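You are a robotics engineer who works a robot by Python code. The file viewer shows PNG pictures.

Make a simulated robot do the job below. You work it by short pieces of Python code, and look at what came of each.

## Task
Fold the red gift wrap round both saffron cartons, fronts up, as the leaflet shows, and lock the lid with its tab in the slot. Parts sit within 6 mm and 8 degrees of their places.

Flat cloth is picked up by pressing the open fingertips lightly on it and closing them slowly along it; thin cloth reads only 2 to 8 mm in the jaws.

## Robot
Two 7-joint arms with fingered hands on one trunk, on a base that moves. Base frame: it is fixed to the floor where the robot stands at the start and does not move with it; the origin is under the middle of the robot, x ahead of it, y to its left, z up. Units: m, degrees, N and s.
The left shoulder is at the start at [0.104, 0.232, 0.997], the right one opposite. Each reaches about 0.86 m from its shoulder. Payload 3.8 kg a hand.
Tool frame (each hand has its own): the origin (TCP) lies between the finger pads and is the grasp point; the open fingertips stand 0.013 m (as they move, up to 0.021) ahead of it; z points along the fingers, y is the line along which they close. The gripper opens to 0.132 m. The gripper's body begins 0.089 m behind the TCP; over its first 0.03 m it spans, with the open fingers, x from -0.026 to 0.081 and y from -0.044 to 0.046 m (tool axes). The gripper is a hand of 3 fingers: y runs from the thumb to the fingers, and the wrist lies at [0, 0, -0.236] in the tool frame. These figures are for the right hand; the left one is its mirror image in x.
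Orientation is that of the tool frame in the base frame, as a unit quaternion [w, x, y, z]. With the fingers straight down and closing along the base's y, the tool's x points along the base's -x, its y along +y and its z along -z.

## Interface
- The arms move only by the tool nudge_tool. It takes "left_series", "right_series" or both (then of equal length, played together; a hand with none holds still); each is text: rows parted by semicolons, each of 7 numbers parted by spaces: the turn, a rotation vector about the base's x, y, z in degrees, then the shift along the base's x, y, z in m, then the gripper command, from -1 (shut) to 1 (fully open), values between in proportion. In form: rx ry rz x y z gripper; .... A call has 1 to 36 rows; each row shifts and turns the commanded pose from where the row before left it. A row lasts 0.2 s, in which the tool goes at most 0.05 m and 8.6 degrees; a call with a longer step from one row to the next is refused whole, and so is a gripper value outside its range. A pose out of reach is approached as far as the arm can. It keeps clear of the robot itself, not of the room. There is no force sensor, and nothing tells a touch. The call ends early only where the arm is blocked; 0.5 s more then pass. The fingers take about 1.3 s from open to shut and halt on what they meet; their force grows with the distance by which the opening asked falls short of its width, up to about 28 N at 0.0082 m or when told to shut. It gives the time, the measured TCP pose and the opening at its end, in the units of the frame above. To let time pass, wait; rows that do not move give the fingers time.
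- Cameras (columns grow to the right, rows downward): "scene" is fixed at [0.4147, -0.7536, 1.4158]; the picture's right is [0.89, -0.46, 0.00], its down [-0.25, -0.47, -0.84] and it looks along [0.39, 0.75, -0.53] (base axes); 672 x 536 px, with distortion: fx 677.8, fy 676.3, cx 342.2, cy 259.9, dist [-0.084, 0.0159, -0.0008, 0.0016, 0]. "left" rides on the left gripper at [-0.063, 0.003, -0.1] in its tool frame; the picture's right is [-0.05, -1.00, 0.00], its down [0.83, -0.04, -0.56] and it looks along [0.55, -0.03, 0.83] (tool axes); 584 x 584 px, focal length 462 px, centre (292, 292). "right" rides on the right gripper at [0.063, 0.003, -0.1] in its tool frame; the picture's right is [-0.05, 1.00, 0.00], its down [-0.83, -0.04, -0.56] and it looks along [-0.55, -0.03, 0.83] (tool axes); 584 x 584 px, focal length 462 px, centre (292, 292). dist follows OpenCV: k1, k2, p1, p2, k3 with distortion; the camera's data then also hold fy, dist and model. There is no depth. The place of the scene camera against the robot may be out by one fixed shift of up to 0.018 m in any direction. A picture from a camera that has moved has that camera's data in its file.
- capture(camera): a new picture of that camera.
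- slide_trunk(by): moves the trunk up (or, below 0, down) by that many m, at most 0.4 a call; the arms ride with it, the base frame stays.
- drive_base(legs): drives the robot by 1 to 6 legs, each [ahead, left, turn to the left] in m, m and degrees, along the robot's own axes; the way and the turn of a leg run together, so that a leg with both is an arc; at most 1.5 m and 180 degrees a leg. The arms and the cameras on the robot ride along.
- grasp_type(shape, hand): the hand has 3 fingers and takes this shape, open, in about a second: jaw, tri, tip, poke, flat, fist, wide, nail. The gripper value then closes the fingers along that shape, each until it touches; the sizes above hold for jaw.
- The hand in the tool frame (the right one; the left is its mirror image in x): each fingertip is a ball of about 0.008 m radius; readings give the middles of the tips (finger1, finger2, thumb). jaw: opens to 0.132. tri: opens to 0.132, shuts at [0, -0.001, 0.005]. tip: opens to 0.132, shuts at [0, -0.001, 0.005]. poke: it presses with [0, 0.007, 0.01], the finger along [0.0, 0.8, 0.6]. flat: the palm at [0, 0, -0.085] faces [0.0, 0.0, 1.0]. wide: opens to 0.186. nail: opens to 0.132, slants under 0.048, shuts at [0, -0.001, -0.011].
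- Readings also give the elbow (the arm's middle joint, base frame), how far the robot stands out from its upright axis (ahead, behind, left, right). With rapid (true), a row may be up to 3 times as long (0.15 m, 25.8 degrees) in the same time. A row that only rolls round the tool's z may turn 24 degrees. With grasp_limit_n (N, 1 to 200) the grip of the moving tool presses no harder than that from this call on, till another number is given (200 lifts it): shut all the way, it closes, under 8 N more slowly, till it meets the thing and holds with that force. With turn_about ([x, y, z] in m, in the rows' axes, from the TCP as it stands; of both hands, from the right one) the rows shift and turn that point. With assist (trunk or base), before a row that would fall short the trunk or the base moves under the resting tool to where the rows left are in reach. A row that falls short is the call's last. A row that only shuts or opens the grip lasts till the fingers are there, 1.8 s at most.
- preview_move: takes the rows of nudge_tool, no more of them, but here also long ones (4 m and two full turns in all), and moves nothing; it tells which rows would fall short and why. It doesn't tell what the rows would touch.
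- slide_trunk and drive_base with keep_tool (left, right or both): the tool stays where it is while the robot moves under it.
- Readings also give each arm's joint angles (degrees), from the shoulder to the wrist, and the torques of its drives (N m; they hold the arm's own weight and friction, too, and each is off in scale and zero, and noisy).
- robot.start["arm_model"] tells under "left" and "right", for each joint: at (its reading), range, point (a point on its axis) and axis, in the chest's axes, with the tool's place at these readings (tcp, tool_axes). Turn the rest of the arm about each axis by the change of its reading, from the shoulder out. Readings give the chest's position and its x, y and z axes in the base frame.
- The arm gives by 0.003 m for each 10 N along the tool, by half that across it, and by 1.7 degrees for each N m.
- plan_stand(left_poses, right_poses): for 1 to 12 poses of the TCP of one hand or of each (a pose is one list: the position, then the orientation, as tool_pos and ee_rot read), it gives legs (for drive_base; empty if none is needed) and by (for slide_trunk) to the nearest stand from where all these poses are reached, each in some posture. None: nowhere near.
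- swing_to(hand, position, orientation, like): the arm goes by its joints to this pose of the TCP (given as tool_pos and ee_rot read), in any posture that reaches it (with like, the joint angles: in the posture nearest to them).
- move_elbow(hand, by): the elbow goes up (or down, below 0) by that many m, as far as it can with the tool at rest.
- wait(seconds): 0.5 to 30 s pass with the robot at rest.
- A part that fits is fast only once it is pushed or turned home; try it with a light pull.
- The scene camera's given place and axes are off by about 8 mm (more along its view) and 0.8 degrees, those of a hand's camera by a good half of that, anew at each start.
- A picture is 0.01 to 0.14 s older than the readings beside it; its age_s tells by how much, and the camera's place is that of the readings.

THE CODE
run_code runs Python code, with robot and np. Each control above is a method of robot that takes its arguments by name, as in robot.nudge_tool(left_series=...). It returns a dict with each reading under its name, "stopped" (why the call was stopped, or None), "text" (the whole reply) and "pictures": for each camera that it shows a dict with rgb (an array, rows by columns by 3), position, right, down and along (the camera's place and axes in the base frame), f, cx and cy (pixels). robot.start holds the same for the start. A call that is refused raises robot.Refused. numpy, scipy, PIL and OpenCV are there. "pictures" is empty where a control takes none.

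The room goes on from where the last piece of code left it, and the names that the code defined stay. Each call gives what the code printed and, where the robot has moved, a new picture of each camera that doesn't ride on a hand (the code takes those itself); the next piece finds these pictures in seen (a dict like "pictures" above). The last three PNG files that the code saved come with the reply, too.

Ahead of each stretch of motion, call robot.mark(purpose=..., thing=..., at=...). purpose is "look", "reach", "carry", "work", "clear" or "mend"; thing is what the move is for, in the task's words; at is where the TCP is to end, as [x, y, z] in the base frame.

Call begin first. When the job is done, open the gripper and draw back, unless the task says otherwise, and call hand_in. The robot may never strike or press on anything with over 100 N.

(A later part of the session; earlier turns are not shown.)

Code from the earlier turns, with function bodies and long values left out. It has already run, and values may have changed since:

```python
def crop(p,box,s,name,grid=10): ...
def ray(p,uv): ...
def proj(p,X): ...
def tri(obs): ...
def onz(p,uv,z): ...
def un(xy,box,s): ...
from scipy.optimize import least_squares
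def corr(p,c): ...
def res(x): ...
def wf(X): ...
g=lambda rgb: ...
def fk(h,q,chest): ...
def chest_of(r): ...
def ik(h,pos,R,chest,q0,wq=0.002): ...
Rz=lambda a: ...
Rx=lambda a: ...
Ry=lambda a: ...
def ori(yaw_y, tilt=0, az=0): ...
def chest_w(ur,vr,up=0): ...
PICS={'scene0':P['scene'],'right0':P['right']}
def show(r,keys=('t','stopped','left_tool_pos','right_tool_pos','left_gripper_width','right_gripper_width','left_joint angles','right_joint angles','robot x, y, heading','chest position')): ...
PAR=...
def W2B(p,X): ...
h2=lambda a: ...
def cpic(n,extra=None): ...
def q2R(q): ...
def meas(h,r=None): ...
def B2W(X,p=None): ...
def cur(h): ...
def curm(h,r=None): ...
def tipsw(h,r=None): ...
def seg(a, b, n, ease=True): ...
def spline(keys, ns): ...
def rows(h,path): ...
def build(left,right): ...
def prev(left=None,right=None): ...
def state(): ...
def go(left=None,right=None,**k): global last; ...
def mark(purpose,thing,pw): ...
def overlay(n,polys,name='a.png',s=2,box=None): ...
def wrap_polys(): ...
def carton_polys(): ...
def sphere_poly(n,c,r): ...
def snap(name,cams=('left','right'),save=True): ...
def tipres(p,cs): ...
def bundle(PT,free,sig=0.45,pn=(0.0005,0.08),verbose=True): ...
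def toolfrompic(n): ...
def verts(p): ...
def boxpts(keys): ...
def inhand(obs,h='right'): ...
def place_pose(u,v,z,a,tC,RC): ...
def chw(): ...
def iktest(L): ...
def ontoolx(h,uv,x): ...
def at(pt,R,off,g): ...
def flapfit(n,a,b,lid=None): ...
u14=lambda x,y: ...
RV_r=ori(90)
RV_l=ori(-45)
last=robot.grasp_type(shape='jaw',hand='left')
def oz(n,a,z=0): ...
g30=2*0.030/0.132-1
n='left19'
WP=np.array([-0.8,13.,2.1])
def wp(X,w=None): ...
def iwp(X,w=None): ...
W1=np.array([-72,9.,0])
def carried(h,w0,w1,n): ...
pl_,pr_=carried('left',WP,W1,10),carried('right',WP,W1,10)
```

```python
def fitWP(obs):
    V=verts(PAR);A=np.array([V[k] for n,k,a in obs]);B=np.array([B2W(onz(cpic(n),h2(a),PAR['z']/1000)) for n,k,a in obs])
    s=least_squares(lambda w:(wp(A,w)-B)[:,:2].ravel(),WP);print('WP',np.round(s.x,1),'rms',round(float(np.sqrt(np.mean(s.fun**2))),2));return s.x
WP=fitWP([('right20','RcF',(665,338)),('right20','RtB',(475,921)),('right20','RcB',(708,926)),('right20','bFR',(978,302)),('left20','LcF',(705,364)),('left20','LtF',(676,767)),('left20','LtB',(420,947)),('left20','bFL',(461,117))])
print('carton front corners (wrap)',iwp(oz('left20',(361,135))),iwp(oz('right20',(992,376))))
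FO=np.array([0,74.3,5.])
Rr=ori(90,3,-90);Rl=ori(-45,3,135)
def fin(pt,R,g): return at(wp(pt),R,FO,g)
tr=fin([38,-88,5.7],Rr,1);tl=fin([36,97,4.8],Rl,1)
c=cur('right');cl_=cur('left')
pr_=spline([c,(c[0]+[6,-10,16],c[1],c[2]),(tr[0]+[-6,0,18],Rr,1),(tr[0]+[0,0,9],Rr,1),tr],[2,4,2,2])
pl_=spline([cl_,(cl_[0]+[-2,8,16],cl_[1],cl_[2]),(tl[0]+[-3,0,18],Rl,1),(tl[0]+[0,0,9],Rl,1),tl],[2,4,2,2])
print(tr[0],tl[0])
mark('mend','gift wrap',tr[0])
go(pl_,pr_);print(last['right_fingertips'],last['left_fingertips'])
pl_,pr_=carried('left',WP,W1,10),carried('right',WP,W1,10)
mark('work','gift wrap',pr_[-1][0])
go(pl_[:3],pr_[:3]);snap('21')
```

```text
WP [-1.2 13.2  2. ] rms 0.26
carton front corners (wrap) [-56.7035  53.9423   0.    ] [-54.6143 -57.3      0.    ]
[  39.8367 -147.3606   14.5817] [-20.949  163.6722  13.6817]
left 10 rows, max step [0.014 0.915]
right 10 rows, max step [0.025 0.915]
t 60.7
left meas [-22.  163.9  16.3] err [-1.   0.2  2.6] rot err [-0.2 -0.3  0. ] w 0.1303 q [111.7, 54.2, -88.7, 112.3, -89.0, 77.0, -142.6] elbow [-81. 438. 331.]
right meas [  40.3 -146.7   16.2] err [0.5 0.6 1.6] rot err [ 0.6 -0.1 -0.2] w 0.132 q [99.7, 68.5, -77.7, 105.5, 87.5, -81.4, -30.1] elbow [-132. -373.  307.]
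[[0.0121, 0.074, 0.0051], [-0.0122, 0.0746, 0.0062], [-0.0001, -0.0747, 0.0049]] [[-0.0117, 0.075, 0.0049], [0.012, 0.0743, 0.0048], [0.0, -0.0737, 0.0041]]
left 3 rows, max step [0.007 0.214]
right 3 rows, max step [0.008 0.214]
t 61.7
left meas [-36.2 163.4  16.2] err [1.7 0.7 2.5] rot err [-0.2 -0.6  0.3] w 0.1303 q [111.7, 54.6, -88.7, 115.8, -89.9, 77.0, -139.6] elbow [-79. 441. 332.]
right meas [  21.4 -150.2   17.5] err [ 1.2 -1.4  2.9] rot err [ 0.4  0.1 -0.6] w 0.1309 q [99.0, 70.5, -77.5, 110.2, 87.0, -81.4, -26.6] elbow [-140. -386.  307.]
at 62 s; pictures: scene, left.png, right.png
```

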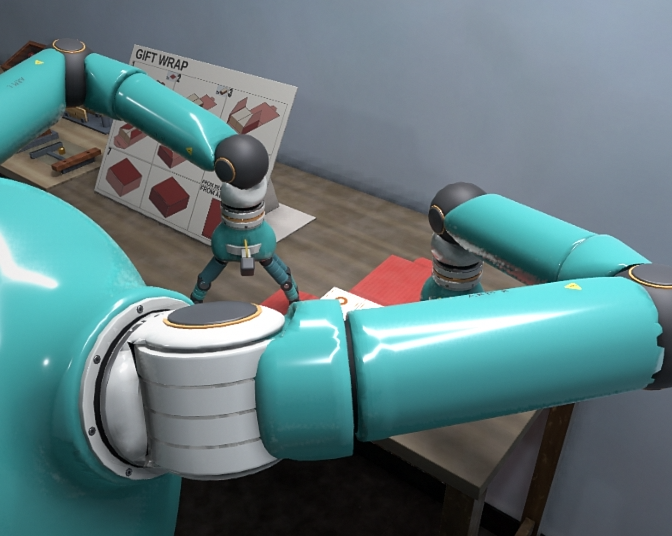

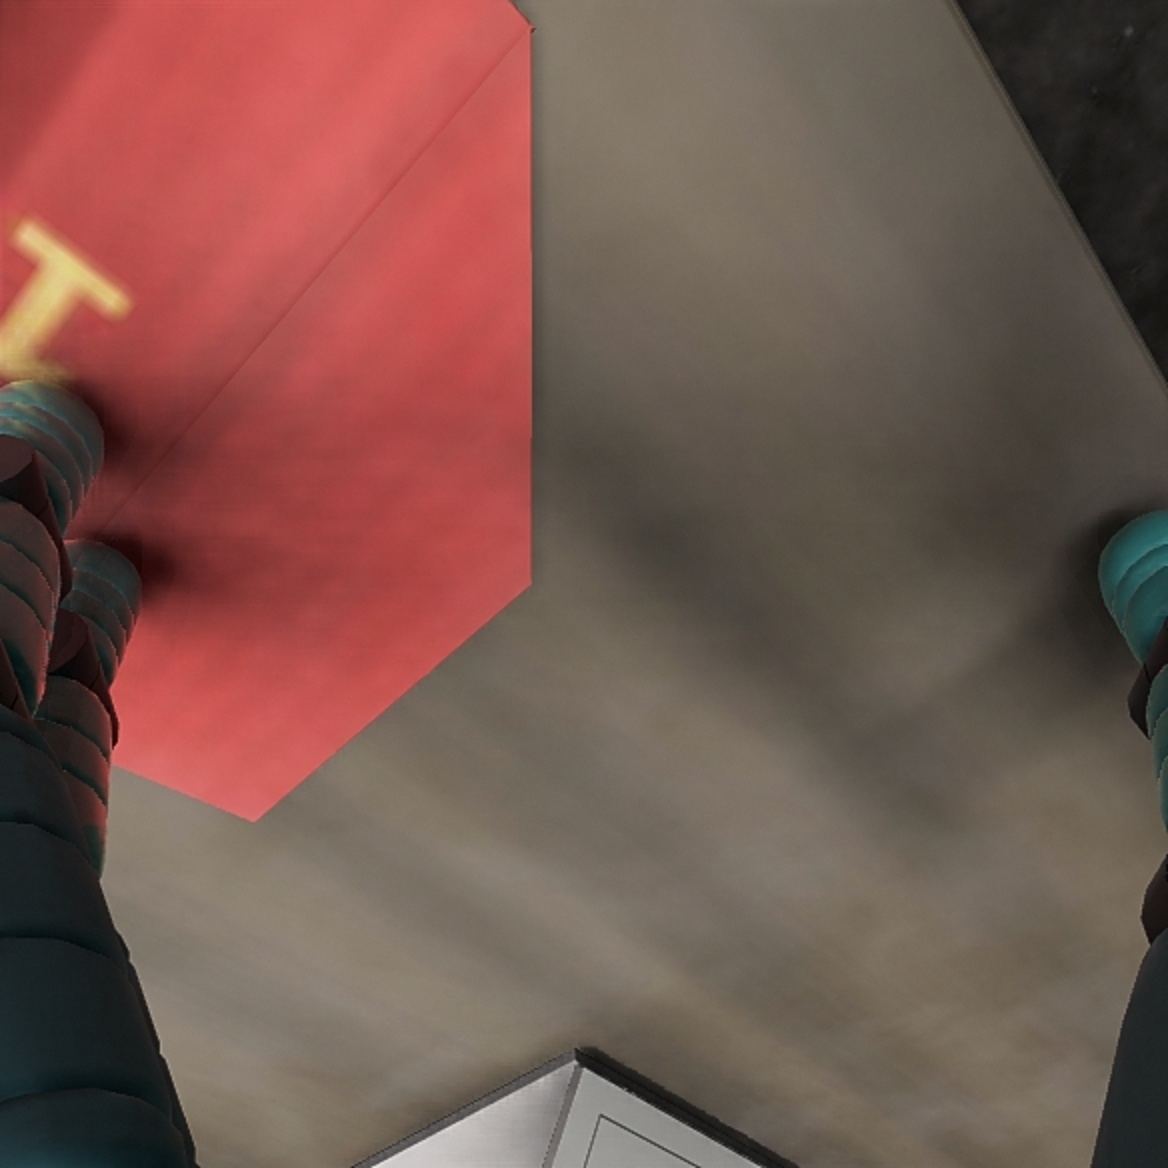

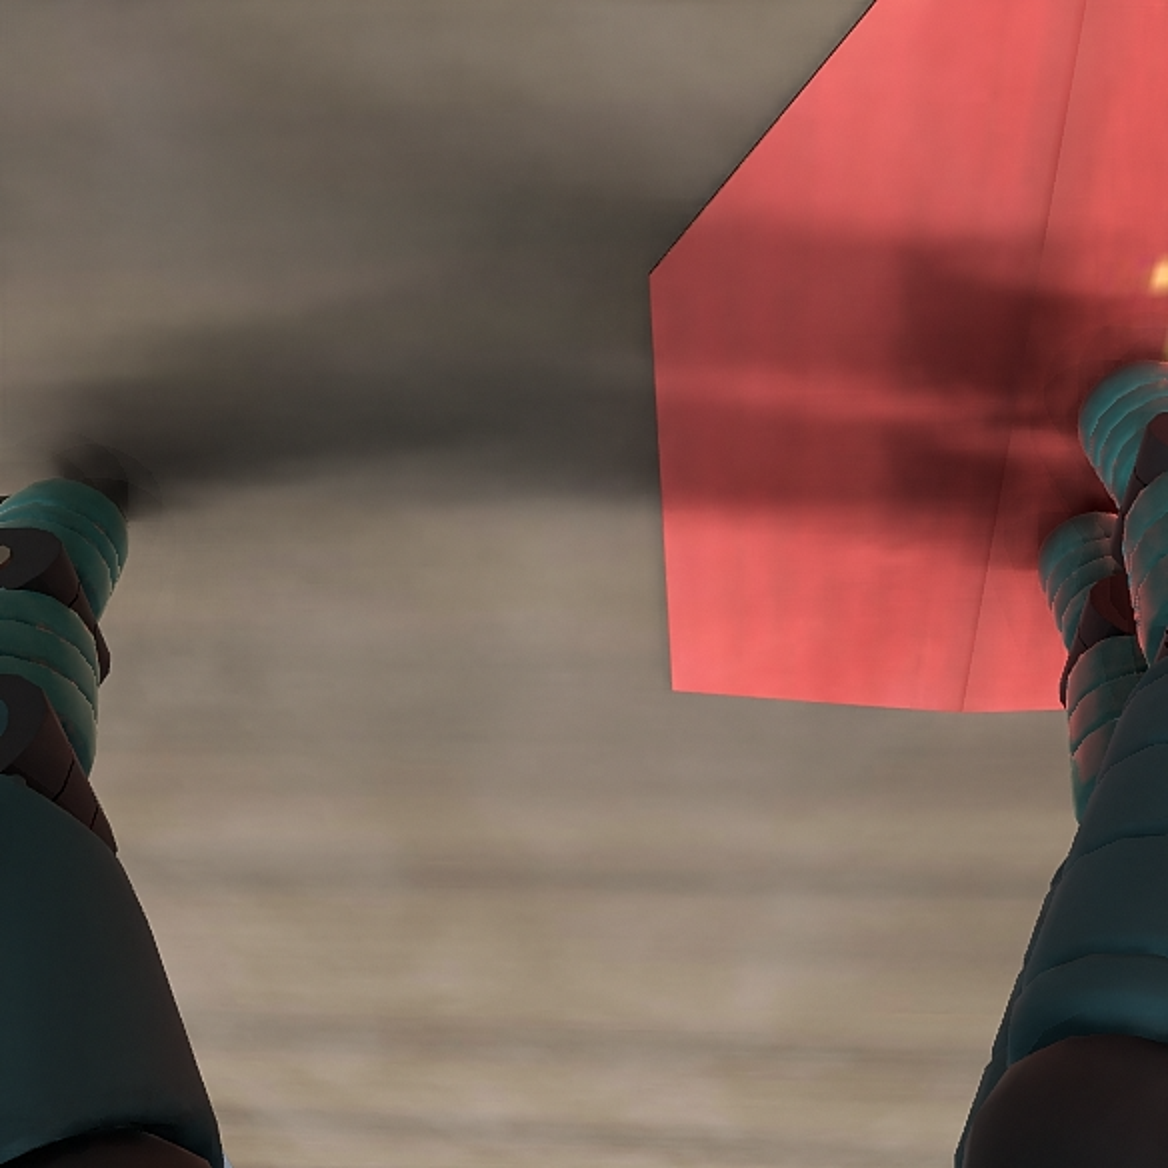

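```python
W0=WP.copy()
Wn=fitWP([('right21','RtF',(650,273)),('right21','RtB',(673,690)),('right21','RcB',(962,711)),('left21','LcF',(532,28)),('left21','LtF',(531,585)),('left21','LtB',(255,822))])
print(tipsw('right'),tipsw('left'))
```

```text
WP [-1.7 13.3  1.9] rms 0.39
[[  11.2201  -75.0427    8.7451]
 [  34.6898  -76.8692    9.4768]
 [  19.2988 -225.0436   16.2345]] [[  8.1737 102.1721   8.0376]
 [ 24.7109 119.4393   7.891 ]
 [-89.0017 217.2597  15.0042]]
at 62 s; pictures: none, as the robot has not moved
```

```python
WP=np.array([-1.3,13.2,2.0])
p=cpic('left1');pr0=cpic('right0')
cab=B2W(onz(pr0,(157,41),0));print('cabinet corner',cab)
for a in[(965,603),(1033,722),(1135,860)]:
    o,d=ray(p,h2(a));o=B2W(o);d=d@Rz(PAR['yaw']);print(np.round(o+d*(cab[1]-o[1])/d[1]))
from scipy.optimize import brentq
def chain(base,L,k,tip):
    # planar finger, coordinates (outward, z); bends inward
    def pts(q1,q2):
        a=np.array([q1,q1+q2,q1+q2+k*q2]);return np.vstack([base,np.array(base)+np.cumsum(np.stack([-np.sin(a)*L,np.cos(a)*L],1),0)])
    D=np.linalg.norm(np.subtract(tip,base))
    f=lambda q2:np.linalg.norm(pts(0,q2)[-1]-base)-D
    q2=brentq(f,0,2) if f(0)>0 else 0
    e=pts(0,q2)[-1]-base;t=np.subtract(tip,base)
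    return pts(np.arctan2(e[0],e[1])-np.arctan2(t[0],t[1]),q2)
import functools
@functools.lru_cache(None)
def hand_local(h,w):
    s=1 if h=='right' else -1;S=[];tag=[]
    def cap(a,b,r0,r1,t,n=5):
        for f in np.linspace(0,1,n): S.append([*(np.array(a)*(1-f)+np.array(b)*f),r0*(1-f)+r1*f]);tag.append(t)
    zt=5 if w<=135 else 5-18*((w-132)/54)
    F=chain((30,-90),np.array([53,34,21.]),0.75,(w/2+8.3,zt));Tb=chain((25,-93),np.array([58,34,21.]),0.1,(w/2+9.3,zt-1))
    for x in(12,-12):
        for i,(r0,r1) in enumerate([(10.5,10.5),(10,9.3),(9,8.3)]): cap([x,*F[i]],[x,*F[i+1]],r0,r1,'finger',[8,6,5][i])
    for i,(r0,r1) in enumerate([(13,12),(10.5,9.5),(9,8.3)]): cap([0,-Tb[i][0],Tb[i][1]],[0,-Tb[i+1][0],Tb[i+1][1]],r0,r1,'thumb',[8,6,5][i])
    for z in(-108,-130): cap([0,-22,z],[0,22,z],27,27,'palm',4)
    cap([0,0,-155],[0,0,-236],36,42,'wrist',5)
    cap([s*30,3,-125],[s*66,3,-112],10,19,'cam',4)
    return np.array(S),np.array(tag)
def g2w(g): return int(round((g+1)*66))
def w2g(w): return w/66-1
def hand_sph(h,pose,w=None):
    S,tag=hand_local(h,g2w(pose[2]) if w is None else w);return S[:,:3]@pose[1].T+pose[0],S[:,3],tag
def d_box(C,lo,hi):
    q=np.maximum(np.array(lo)-C,C-np.array(hi));return np.linalg.norm(np.maximum(q,0),axis=1)+np.minimum(q.max(1),0)
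def d_poly(C,poly):
    poly=np.array(poly,float);n=np.cross(poly[1]-poly[0],poly[2]-poly[1]);n/=np.linalg.norm(n)
    hgt=(C-poly[0])@n;ins=np.ones(len(C),bool);dm=np.full(len(C),1e9)
    for a,b in zip(poly,np.roll(poly,-1,0)):
        e=b-a;ins&=((C-a)@np.cross(n,e))>=0;t=np.clip((C-a)@e/(e@e),0,1);dm=np.minimum(dm,np.linalg.norm(C-a-t[:,None]*e,axis=1))
    return np.where(ins,np.abs(hgt),dm)
ANG0=dict(R1=0,R2=0,L1=0,L2=0,F1=0,F2=0,B1=0,B2=0,B3=0)
def panels(A,w=None):
    p=PAR;hl,hw=p['hl'],p['hw'];out={'base':[(-hl,-hw,0),(hl,-hw,0),(hl,hw,0),(-hl,hw,0)]}
    def ch(r0,Ls,an):
        a=np.radians(np.cumsum(an));return np.vstack([[r0,0],np.array([r0,0])+np.cumsum(np.stack([np.cos(a)*Ls,np.sin(a)*Ls],1),0)])
    for s,n in((1,'L'),(-1,'R')):
        c=ch(hw,np.array([p['sw'],p['sf']]),[A[n+'1'],A[n+'2']]);f=lambda u,i:(u,s*c[i,0],c[i,1])
        out[n+'1']=[f(-hl,0),f(hl,0),f(hl,1),f(-hl,1)];out[n+'2']=[f(-hl,1),f(hl,1),f(p['sb'],2),f(p['sa'],2)]
    c=ch(hl,np.array([p['fw'],p['ff']]),[A['F1'],A['F2']]);f=lambda v,i:(-c[i,0],v,c[i,1])
    out['F1']=[f(-hw,0),f(hw,0),f(hw,1),f(-hw,1)];out['F2']=[f(-hw,1),f(hw,1),f(p['ft'],2),f(-p['ft'],2)]
    c=ch(hl,np.array([p['bw'],p['ll'],p['tl']]),[A['B1'],A['B2'],A['B3']]);f=lambda v,i:(c[i,0],v,c[i,1])
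    out['B1']=[f(-hw,0),f(hw,0),f(hw,1),f(-hw,1)];out['B2']=[f(-hw,1),f(hw,1),f(hw,2),f(-hw,2)];out['B3']=[f(-p['tw'],2),f(p['tw'],2),f(p['tt'],3),f(-p['tt'],3)]
    return {k:wp(np.array(v,float),w) for k,v in out.items()}
def clear(h,pose,A,other=None,w=None,lim=12,wd=None):
    C,r,tag=hand_sph(h,pose,wd);o={}
    def put(k,d): i=np.argmin(d-r);o[k]=(round(float((d-r)[i]),1),str(tag[i]))
    put('table',d_box(C,(-109,-270,-26),(385,700,-1.2)));put('cartons',d_box(iwp(C,w),(-56,-57,0),(62.5,56,37.5)))
    put('leaflet',d_poly(C,[(62,263,0),(66,688,0),(222,688,262),(218,263,262)]))
    for k,v in panels(A,w).items(): put(k,d_poly(C,v)-0.5)
    if other is not None:
        C2,r2,t2=hand_sph('left' if h=='right' else 'right',other);put('other',(np.linalg.norm(C[:,None]-C2[None],axis=2)-r2[None]).min(1))
    return {k:v for k,v in o.items() if v[0]<lim}
print(clear('right',cur('right'),ANG0),clear('left',cur('left'),ANG0))
L=[]
for az,tl in[(70,80),(80,80),(85,78),(60,80)]:
    for du in(0,-72):
        L.append(('right','pinch%d %d'%(az,du),wp([-131+du,0,0]),ori(az,tl,az)))
    print(az,clear('right',(wp([-131,0,0]),ori(az,tl,az),w2g(30)),ANG0))
iktest(L)
```

```text
cabinet corner [-503.4183 -233.9559 -780.0096]
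[-525. -234. -534.]
[-530. -234. -331.]
[-508. -234. -140.]
{'table': (-1.4, 'finger'), 'R1': (-3.1, 'finger'), 'R2': (5.5, 'finger')} {'table': (-2.3, 'finger'), 'L1': (-4.0, 'finger'), 'L2': (-4.0, 'finger')}
70 {}
80 {}
85 {'table': (5.9, 'palm')}
60 {}
right pinch70 0 [  9.  50. -23. 130. 104. -26. -73.] 0.0 0.0 [-433. -409.   75.]
right pinch70 -72 [ -6.  49. -21. 137. 103. -27. -82.] 0.0 0.0 [-505. -406.   95.]
right pinch80 0 [ 14.  49. -20. 124. 112. -40. -79.] 0.0 0.0 [-407. -404.   67.]
right pinch80 -72 [  1.  50. -19. 133. 110. -38. -84.] 0.0 0.0 [-472. -411.   87.]
right pinch85 0 [ 19.  53. -23. 123. 115. -42. -78.] 0.0 0.0 [-380. -413.   78.]
right pinch85 -72 [  6.  55. -22. 132. 112. -39. -82.] 0.0 0.0 [-440. -426.   97.]
right pinch60 0 [ 40.  74. -72. 136.  97.  24. -59.] 0.0 0.0 [-301. -456.  173.]
right pinch60 -72 [ -0.  61. -39. 140.  70.   3. -50.] 0.0 0.0 [-463. -443.  129.]
at 62 s; pictures: none, as the robot has not moved
```

```python
def checkpath(h,path,A,other=None,w=None,lim=6):
    for i,p_ in enumerate(path):
        o=None if other is None else other[min(i,len(other)-1)]
        c=clear(h,p_,A[i] if isinstance(A,list) else A,o,w[i] if isinstance(w,list) else w,lim)
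        if c: print(h,i,np.round(p_[0]),c)
RP=ori(80,78,80);pin=wp([-131,0,0.])
c=cur('right');cl_=cur('left')
pr_=spline([c,(c[0]+[-14,0,28],ori(89,2,89),0.6),(np.array([-95,-125,62.]),ori(85,40,85),w2g(50)),(pin+[-16,-75,16],ori(80,72,80),w2g(44)),(pin+[-8,-45,3],RP,w2g(40))],[3,6,6,2])
RLh=ori(-55,30,-80)
hovL=np.array([-68,44,72.])
pl_=spline([cl_,(cl_[0]+[-6,2,34],ori(-46,2,-80),0.6),(np.array([-60,110,78.]),ori(-50,16,-80),-0.7),(hovL,RLh,-1)],[3,6,8])
checkpath('right',pr_,ANG0,pl_);checkpath('left',pl_,ANG0,pr_)
r=prev(pl_,pr_)
```

```text
left 17 rows, max step [0.013 2.426]
right 17 rows, max step [0.021 6.367]
every row is in reach
left fingertips at the last pose, as now bent (base frame): [[0.757, -0.126, 0.886], [0.769, -0.107, 0.881], [0.643, -0.056, 0.817]]
right fingertips at the last pose, as now bent (base frame): [[0.654, -0.171, 0.856], [0.677, -0.165, 0.856], [0.674, -0.199, 0.709]]
at 62 s; pictures: scene
```

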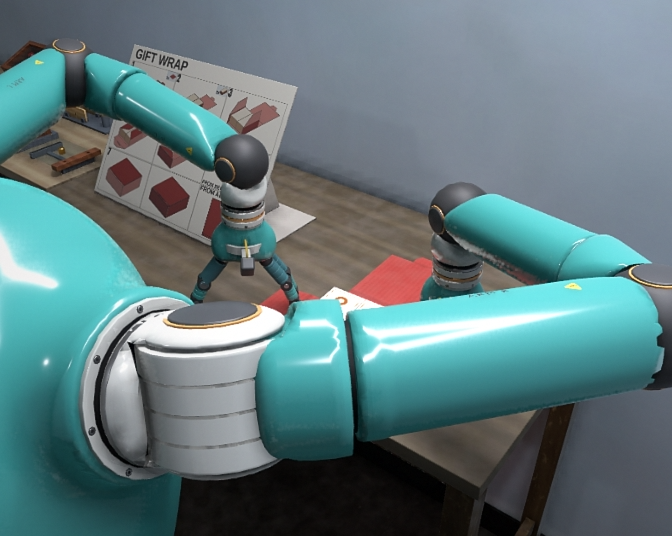

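```python
mark('reach','gift wrap flap 2',pin)
go(pl_,pr_);print(last['right_fingertips'],last['left_fingertips']);print(tipsw('right'));snap('22')
```

```text
left 17 rows, max step [0.013 2.426]
right 17 rows, max step [0.021 6.367]
t 66.0
left meas [-68.   42.3  74.8] err [ 0.  -1.7  2.8] rot err [ 0.2 -0.1 -0.1] w 0.0 q [107.8, 56.7, -79.4, 128.5, -102.0, 54.3, -135.2] elbow [-86. 456. 316.]
right meas [-139.4  -36.2    2.9] err [ 0.8  0.1 -0.1] rot err [ 0.5 -0.1  0.4] w 0.0411 q [18.9, 72.8, -33.2, 125.1, 150.4, -28.3, -109.4] elbow [-365. -470.  172.]
[[0.0121, 0.0278, 0.0045], [-0.0118, 0.0282, 0.0051], [-0.0008, -0.0297, 0.0037]] [[-0.0116, 0.0032, 0.0044], [0.0124, 0.0032, 0.0043], [-0.0003, -0.001, 0.0025]]
[[-149.6781  -24.3976   29.2296]
 [-126.0008  -27.7205   29.498 ]
 [-139.0135  -38.6624  -26.9494]]
at 67 s; pictures: scene, left.png, right.png
```

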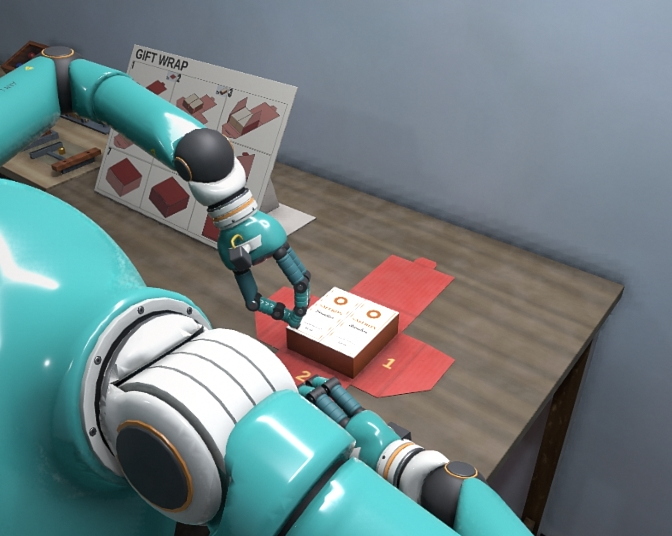

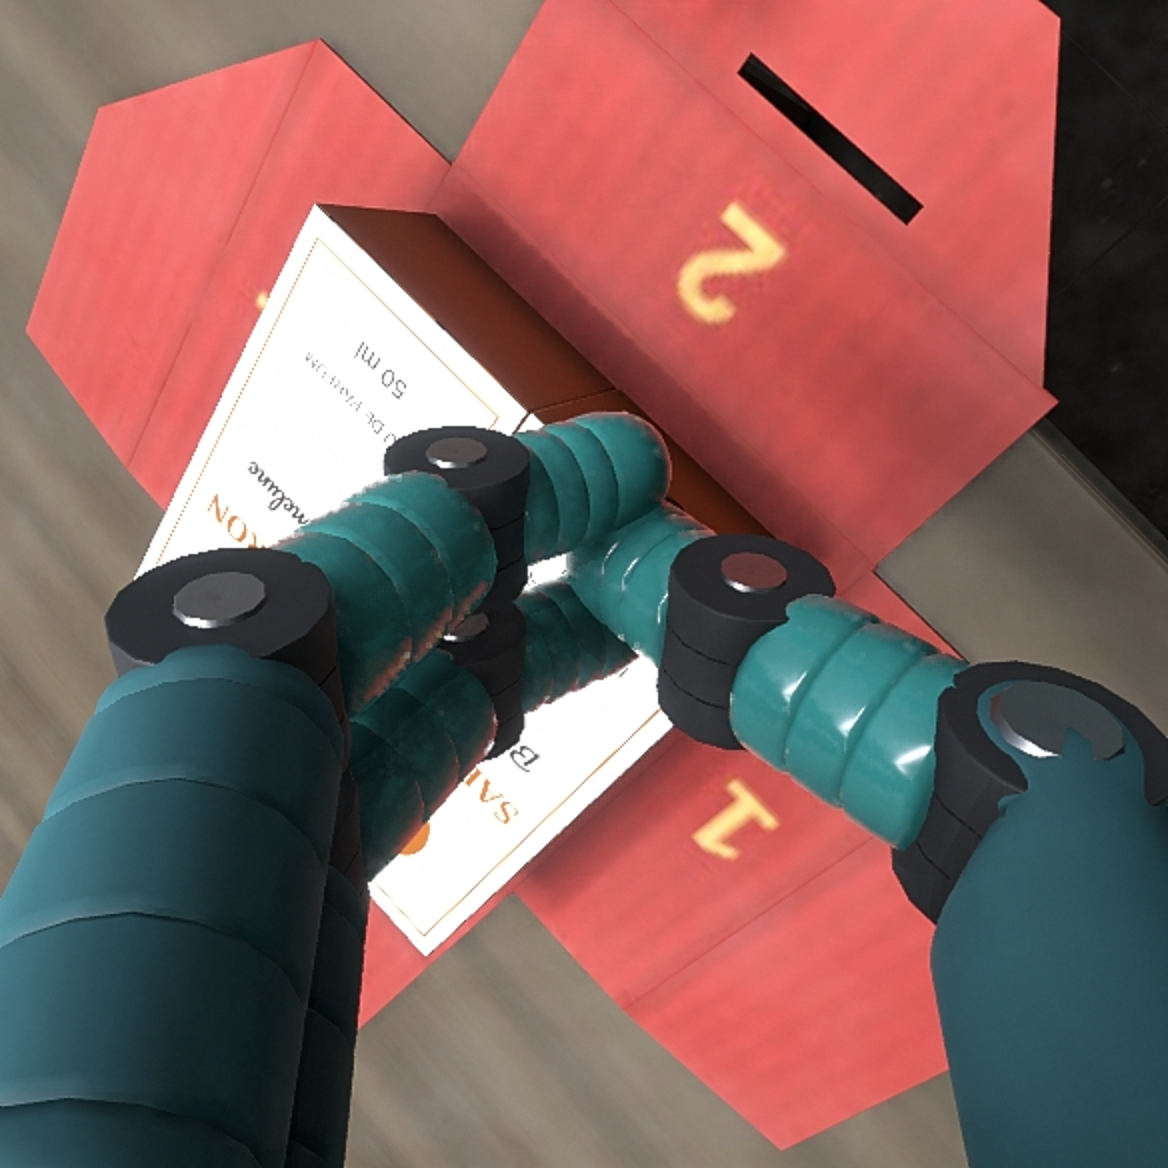

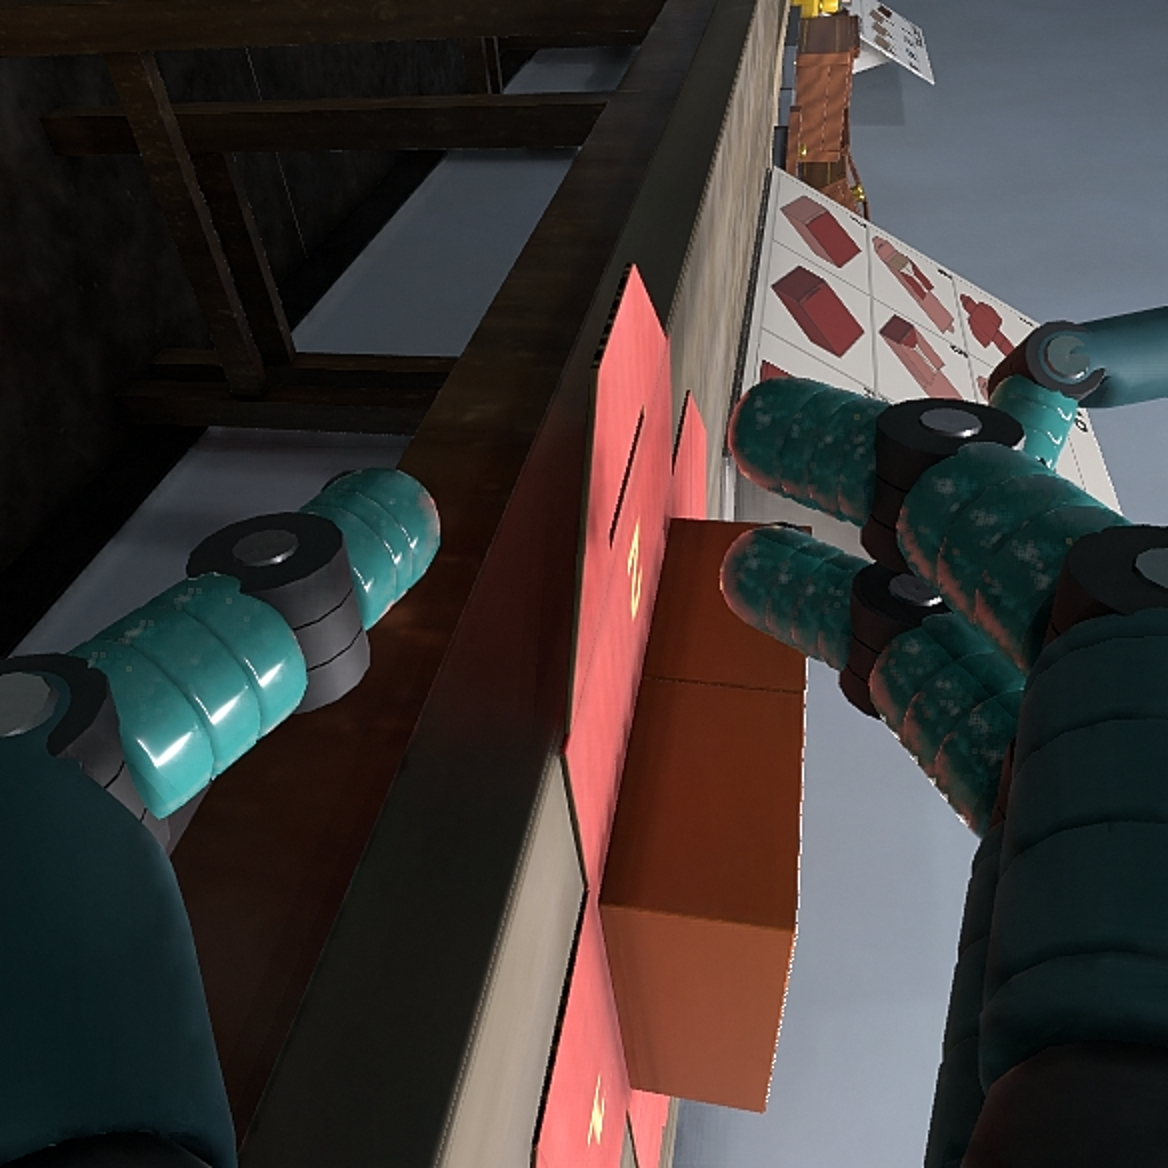

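```python
RP=ori(86,76,86);pin=wp([-131,-4.5,0.])+[0,0,0.3]
print(clear('right',(pin,RP,w2g(36)),ANG0),clear('right',(pin,RP,-1),ANG0))
mark('reach','gift wrap flap 2',pin)
go(None,seg(cur('right'),(pin,RP,w2g(30)),4)+[(pin,RP,w2g(-0))],grasp_limit_n=8)
print(last['right_fingertips']);snap('23',cams=('right',),save=False)
W1=np.array([-72,9.,0])
pr_=carried('right',WP,W1,10)
mark('work','gift wrap',pr_[-1][0])
go(None,pr_[:5]);snap('24')
```

```text
{'table': (4.4, 'palm')} {'table': (4.4, 'palm'), 'F1': (3.0, 'finger'), 'F2': (-1.7, 'finger')}
right 5 rows, max step [0.012 1.878]
t 69.8
left meas [-68.4  44.4  74.3] err [-0.4  0.4  2.3] rot err [ 0.3 -0.  -0. ] w 0.0 q [107.5, 56.8, -79.5, 128.5, -102.1, 54.2, -135.3] elbow [-85. 457. 319.]
right meas [-132.5    4.4    2.2] err [-0.4  0.3  1.9] rot err [0.3 0.1 0.1] w 0.0003 q [32.9, 70.1, -43.9, 123.9, 140.0, -27.1, -97.2] elbow [-316. -455.  158.]
[[0.0109, 0.007, 0.0048], [-0.0123, 0.0079, 0.0045], [-0.0006, -0.0091, 0.0044]]
right 5 rows, max step [0.009 0.248]
t 71.5
left meas [-68.4  44.5  74.4] err [-0.4  0.5  2.4] rot err [ 0.2  0.1 -0.1] w 0.0 q [107.5, 56.8, -79.5, 128.5, -102.1, 54.2, -135.3] elbow [-84. 455. 317.]
right meas [-167.5    4.3   -0.2] err [ 0.1  0.  -0.5] rot err [ 0.1 -0.  -0. ] w 0.0003 q [26.5, 71.6, -43.1, 129.6, 137.6, -22.9, -98.6] elbow [-340. -459.  159.]
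at 72 s; pictures: scene, left.png, right.png
```

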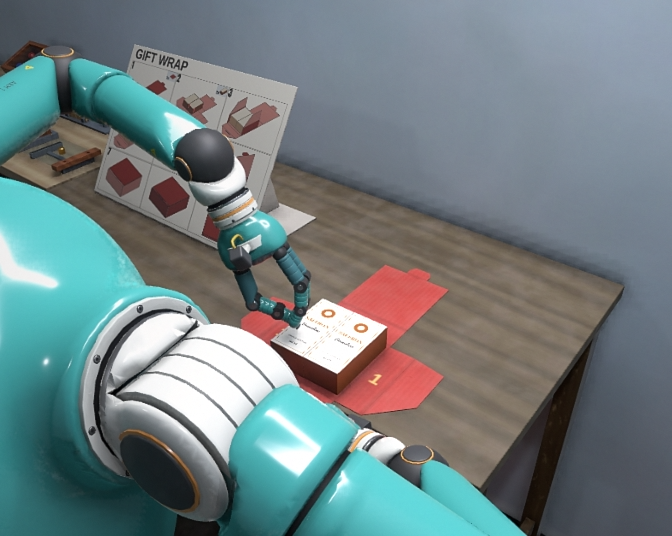

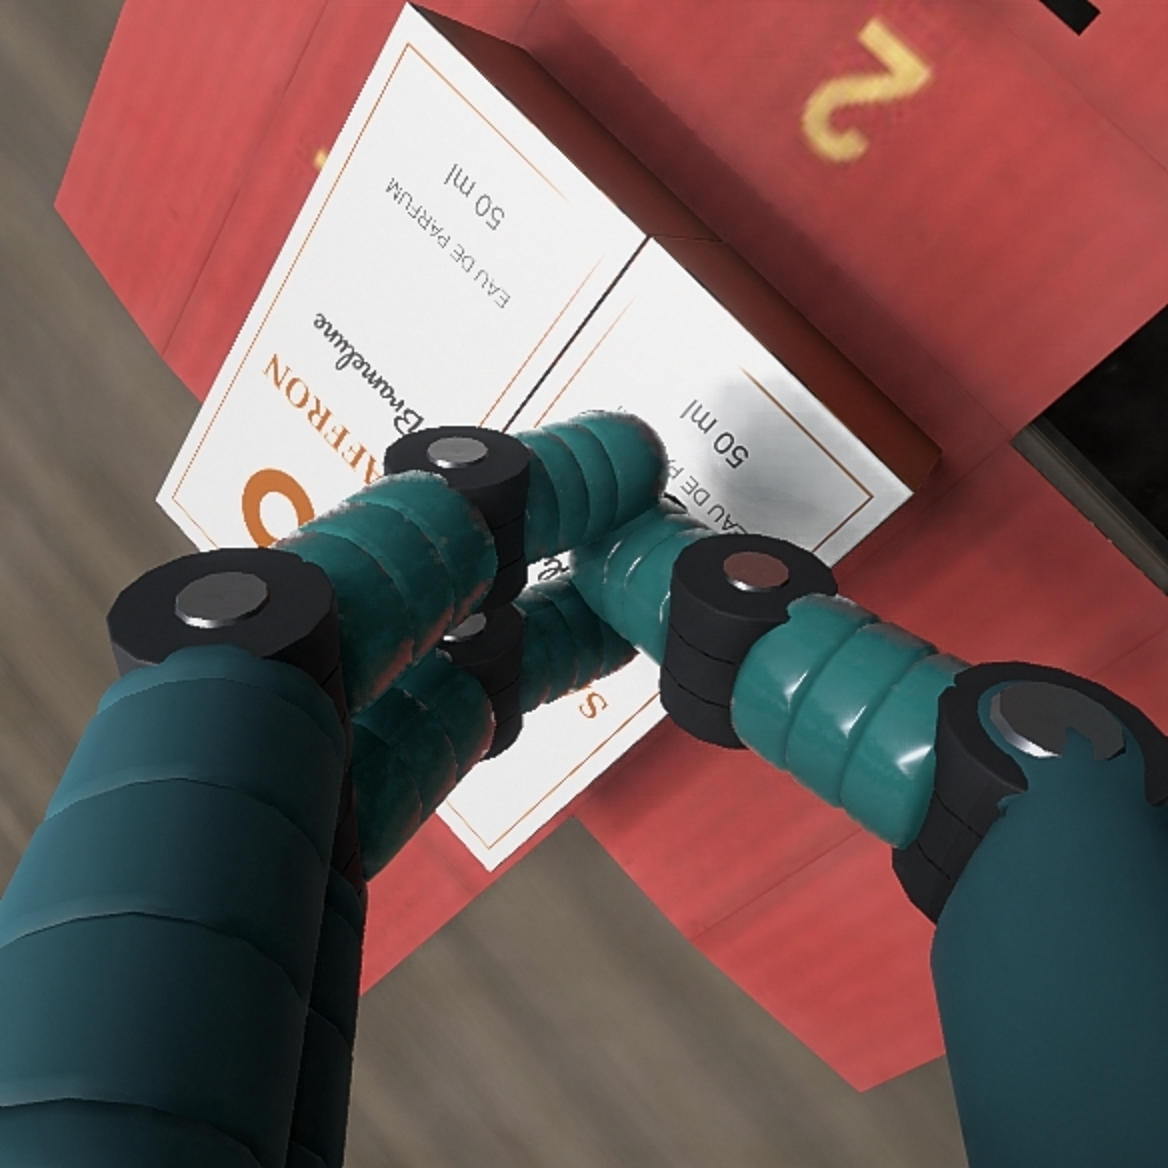

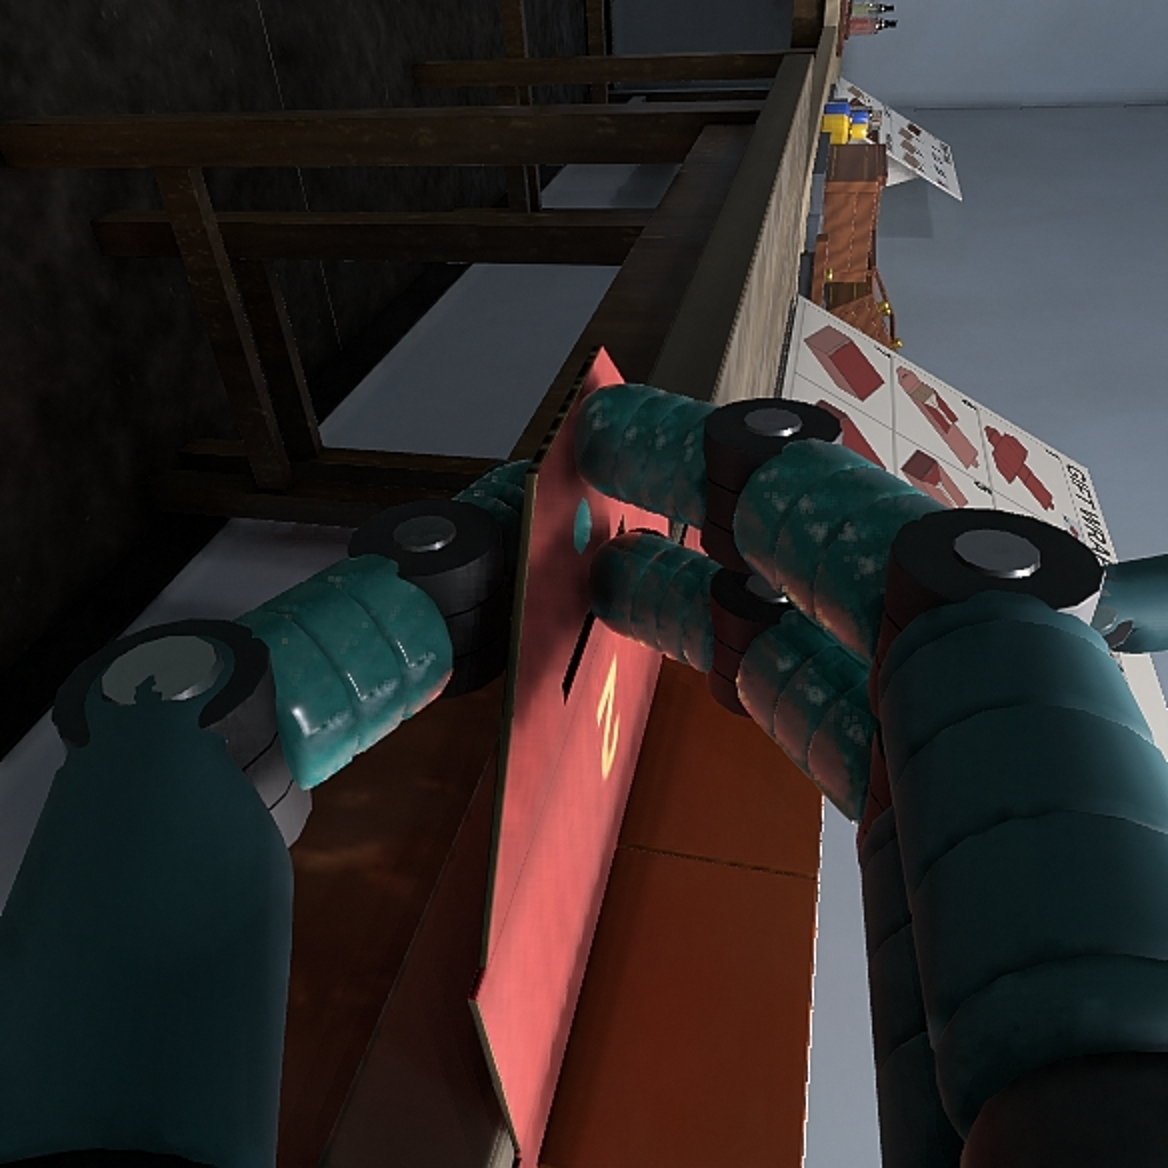

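```python
go(None,pr_[5:]);snap('25')
WP=W1.copy()
def wrap_lines(A=None,w=None,cart=None):
    return [np.vstack([v,v[:1]]) for v in panels(A or ANG0,w).values()]
overlay('left25',wrap_lines(),'left.png')
ps_=dict(seen['scene']) if False else robot.capture(camera='scene')['pictures']['scene'];ps_['cam']='scene';PICS['scene25']=ps_
overlay('scene25',wrap_lines(),'a.png',5,(210,240,460,450))
```

```text
right 5 rows, max step [0.009 0.248]
t 75.7
left meas [-68.3  44.5  74.3] err [-0.3  0.5  2.3] rot err [ 0.2  0.1 -0.1] w 0.0 q [107.6, 56.8, -79.5, 128.5, -102.0, 54.2, -135.3] elbow [-84. 455. 317.]
right meas [-203.     4.9    0.7] err [0.  0.4 0.4] rot err [ 0.1 -0.1  0.1] w 0.0003 q [20.1, 72.9, -42.8, 134.6, 136.6, -19.0, -102.2] elbow [-364. -470.  166.]
at 77 s; pictures: scene, right.png, left.png, a.png
```

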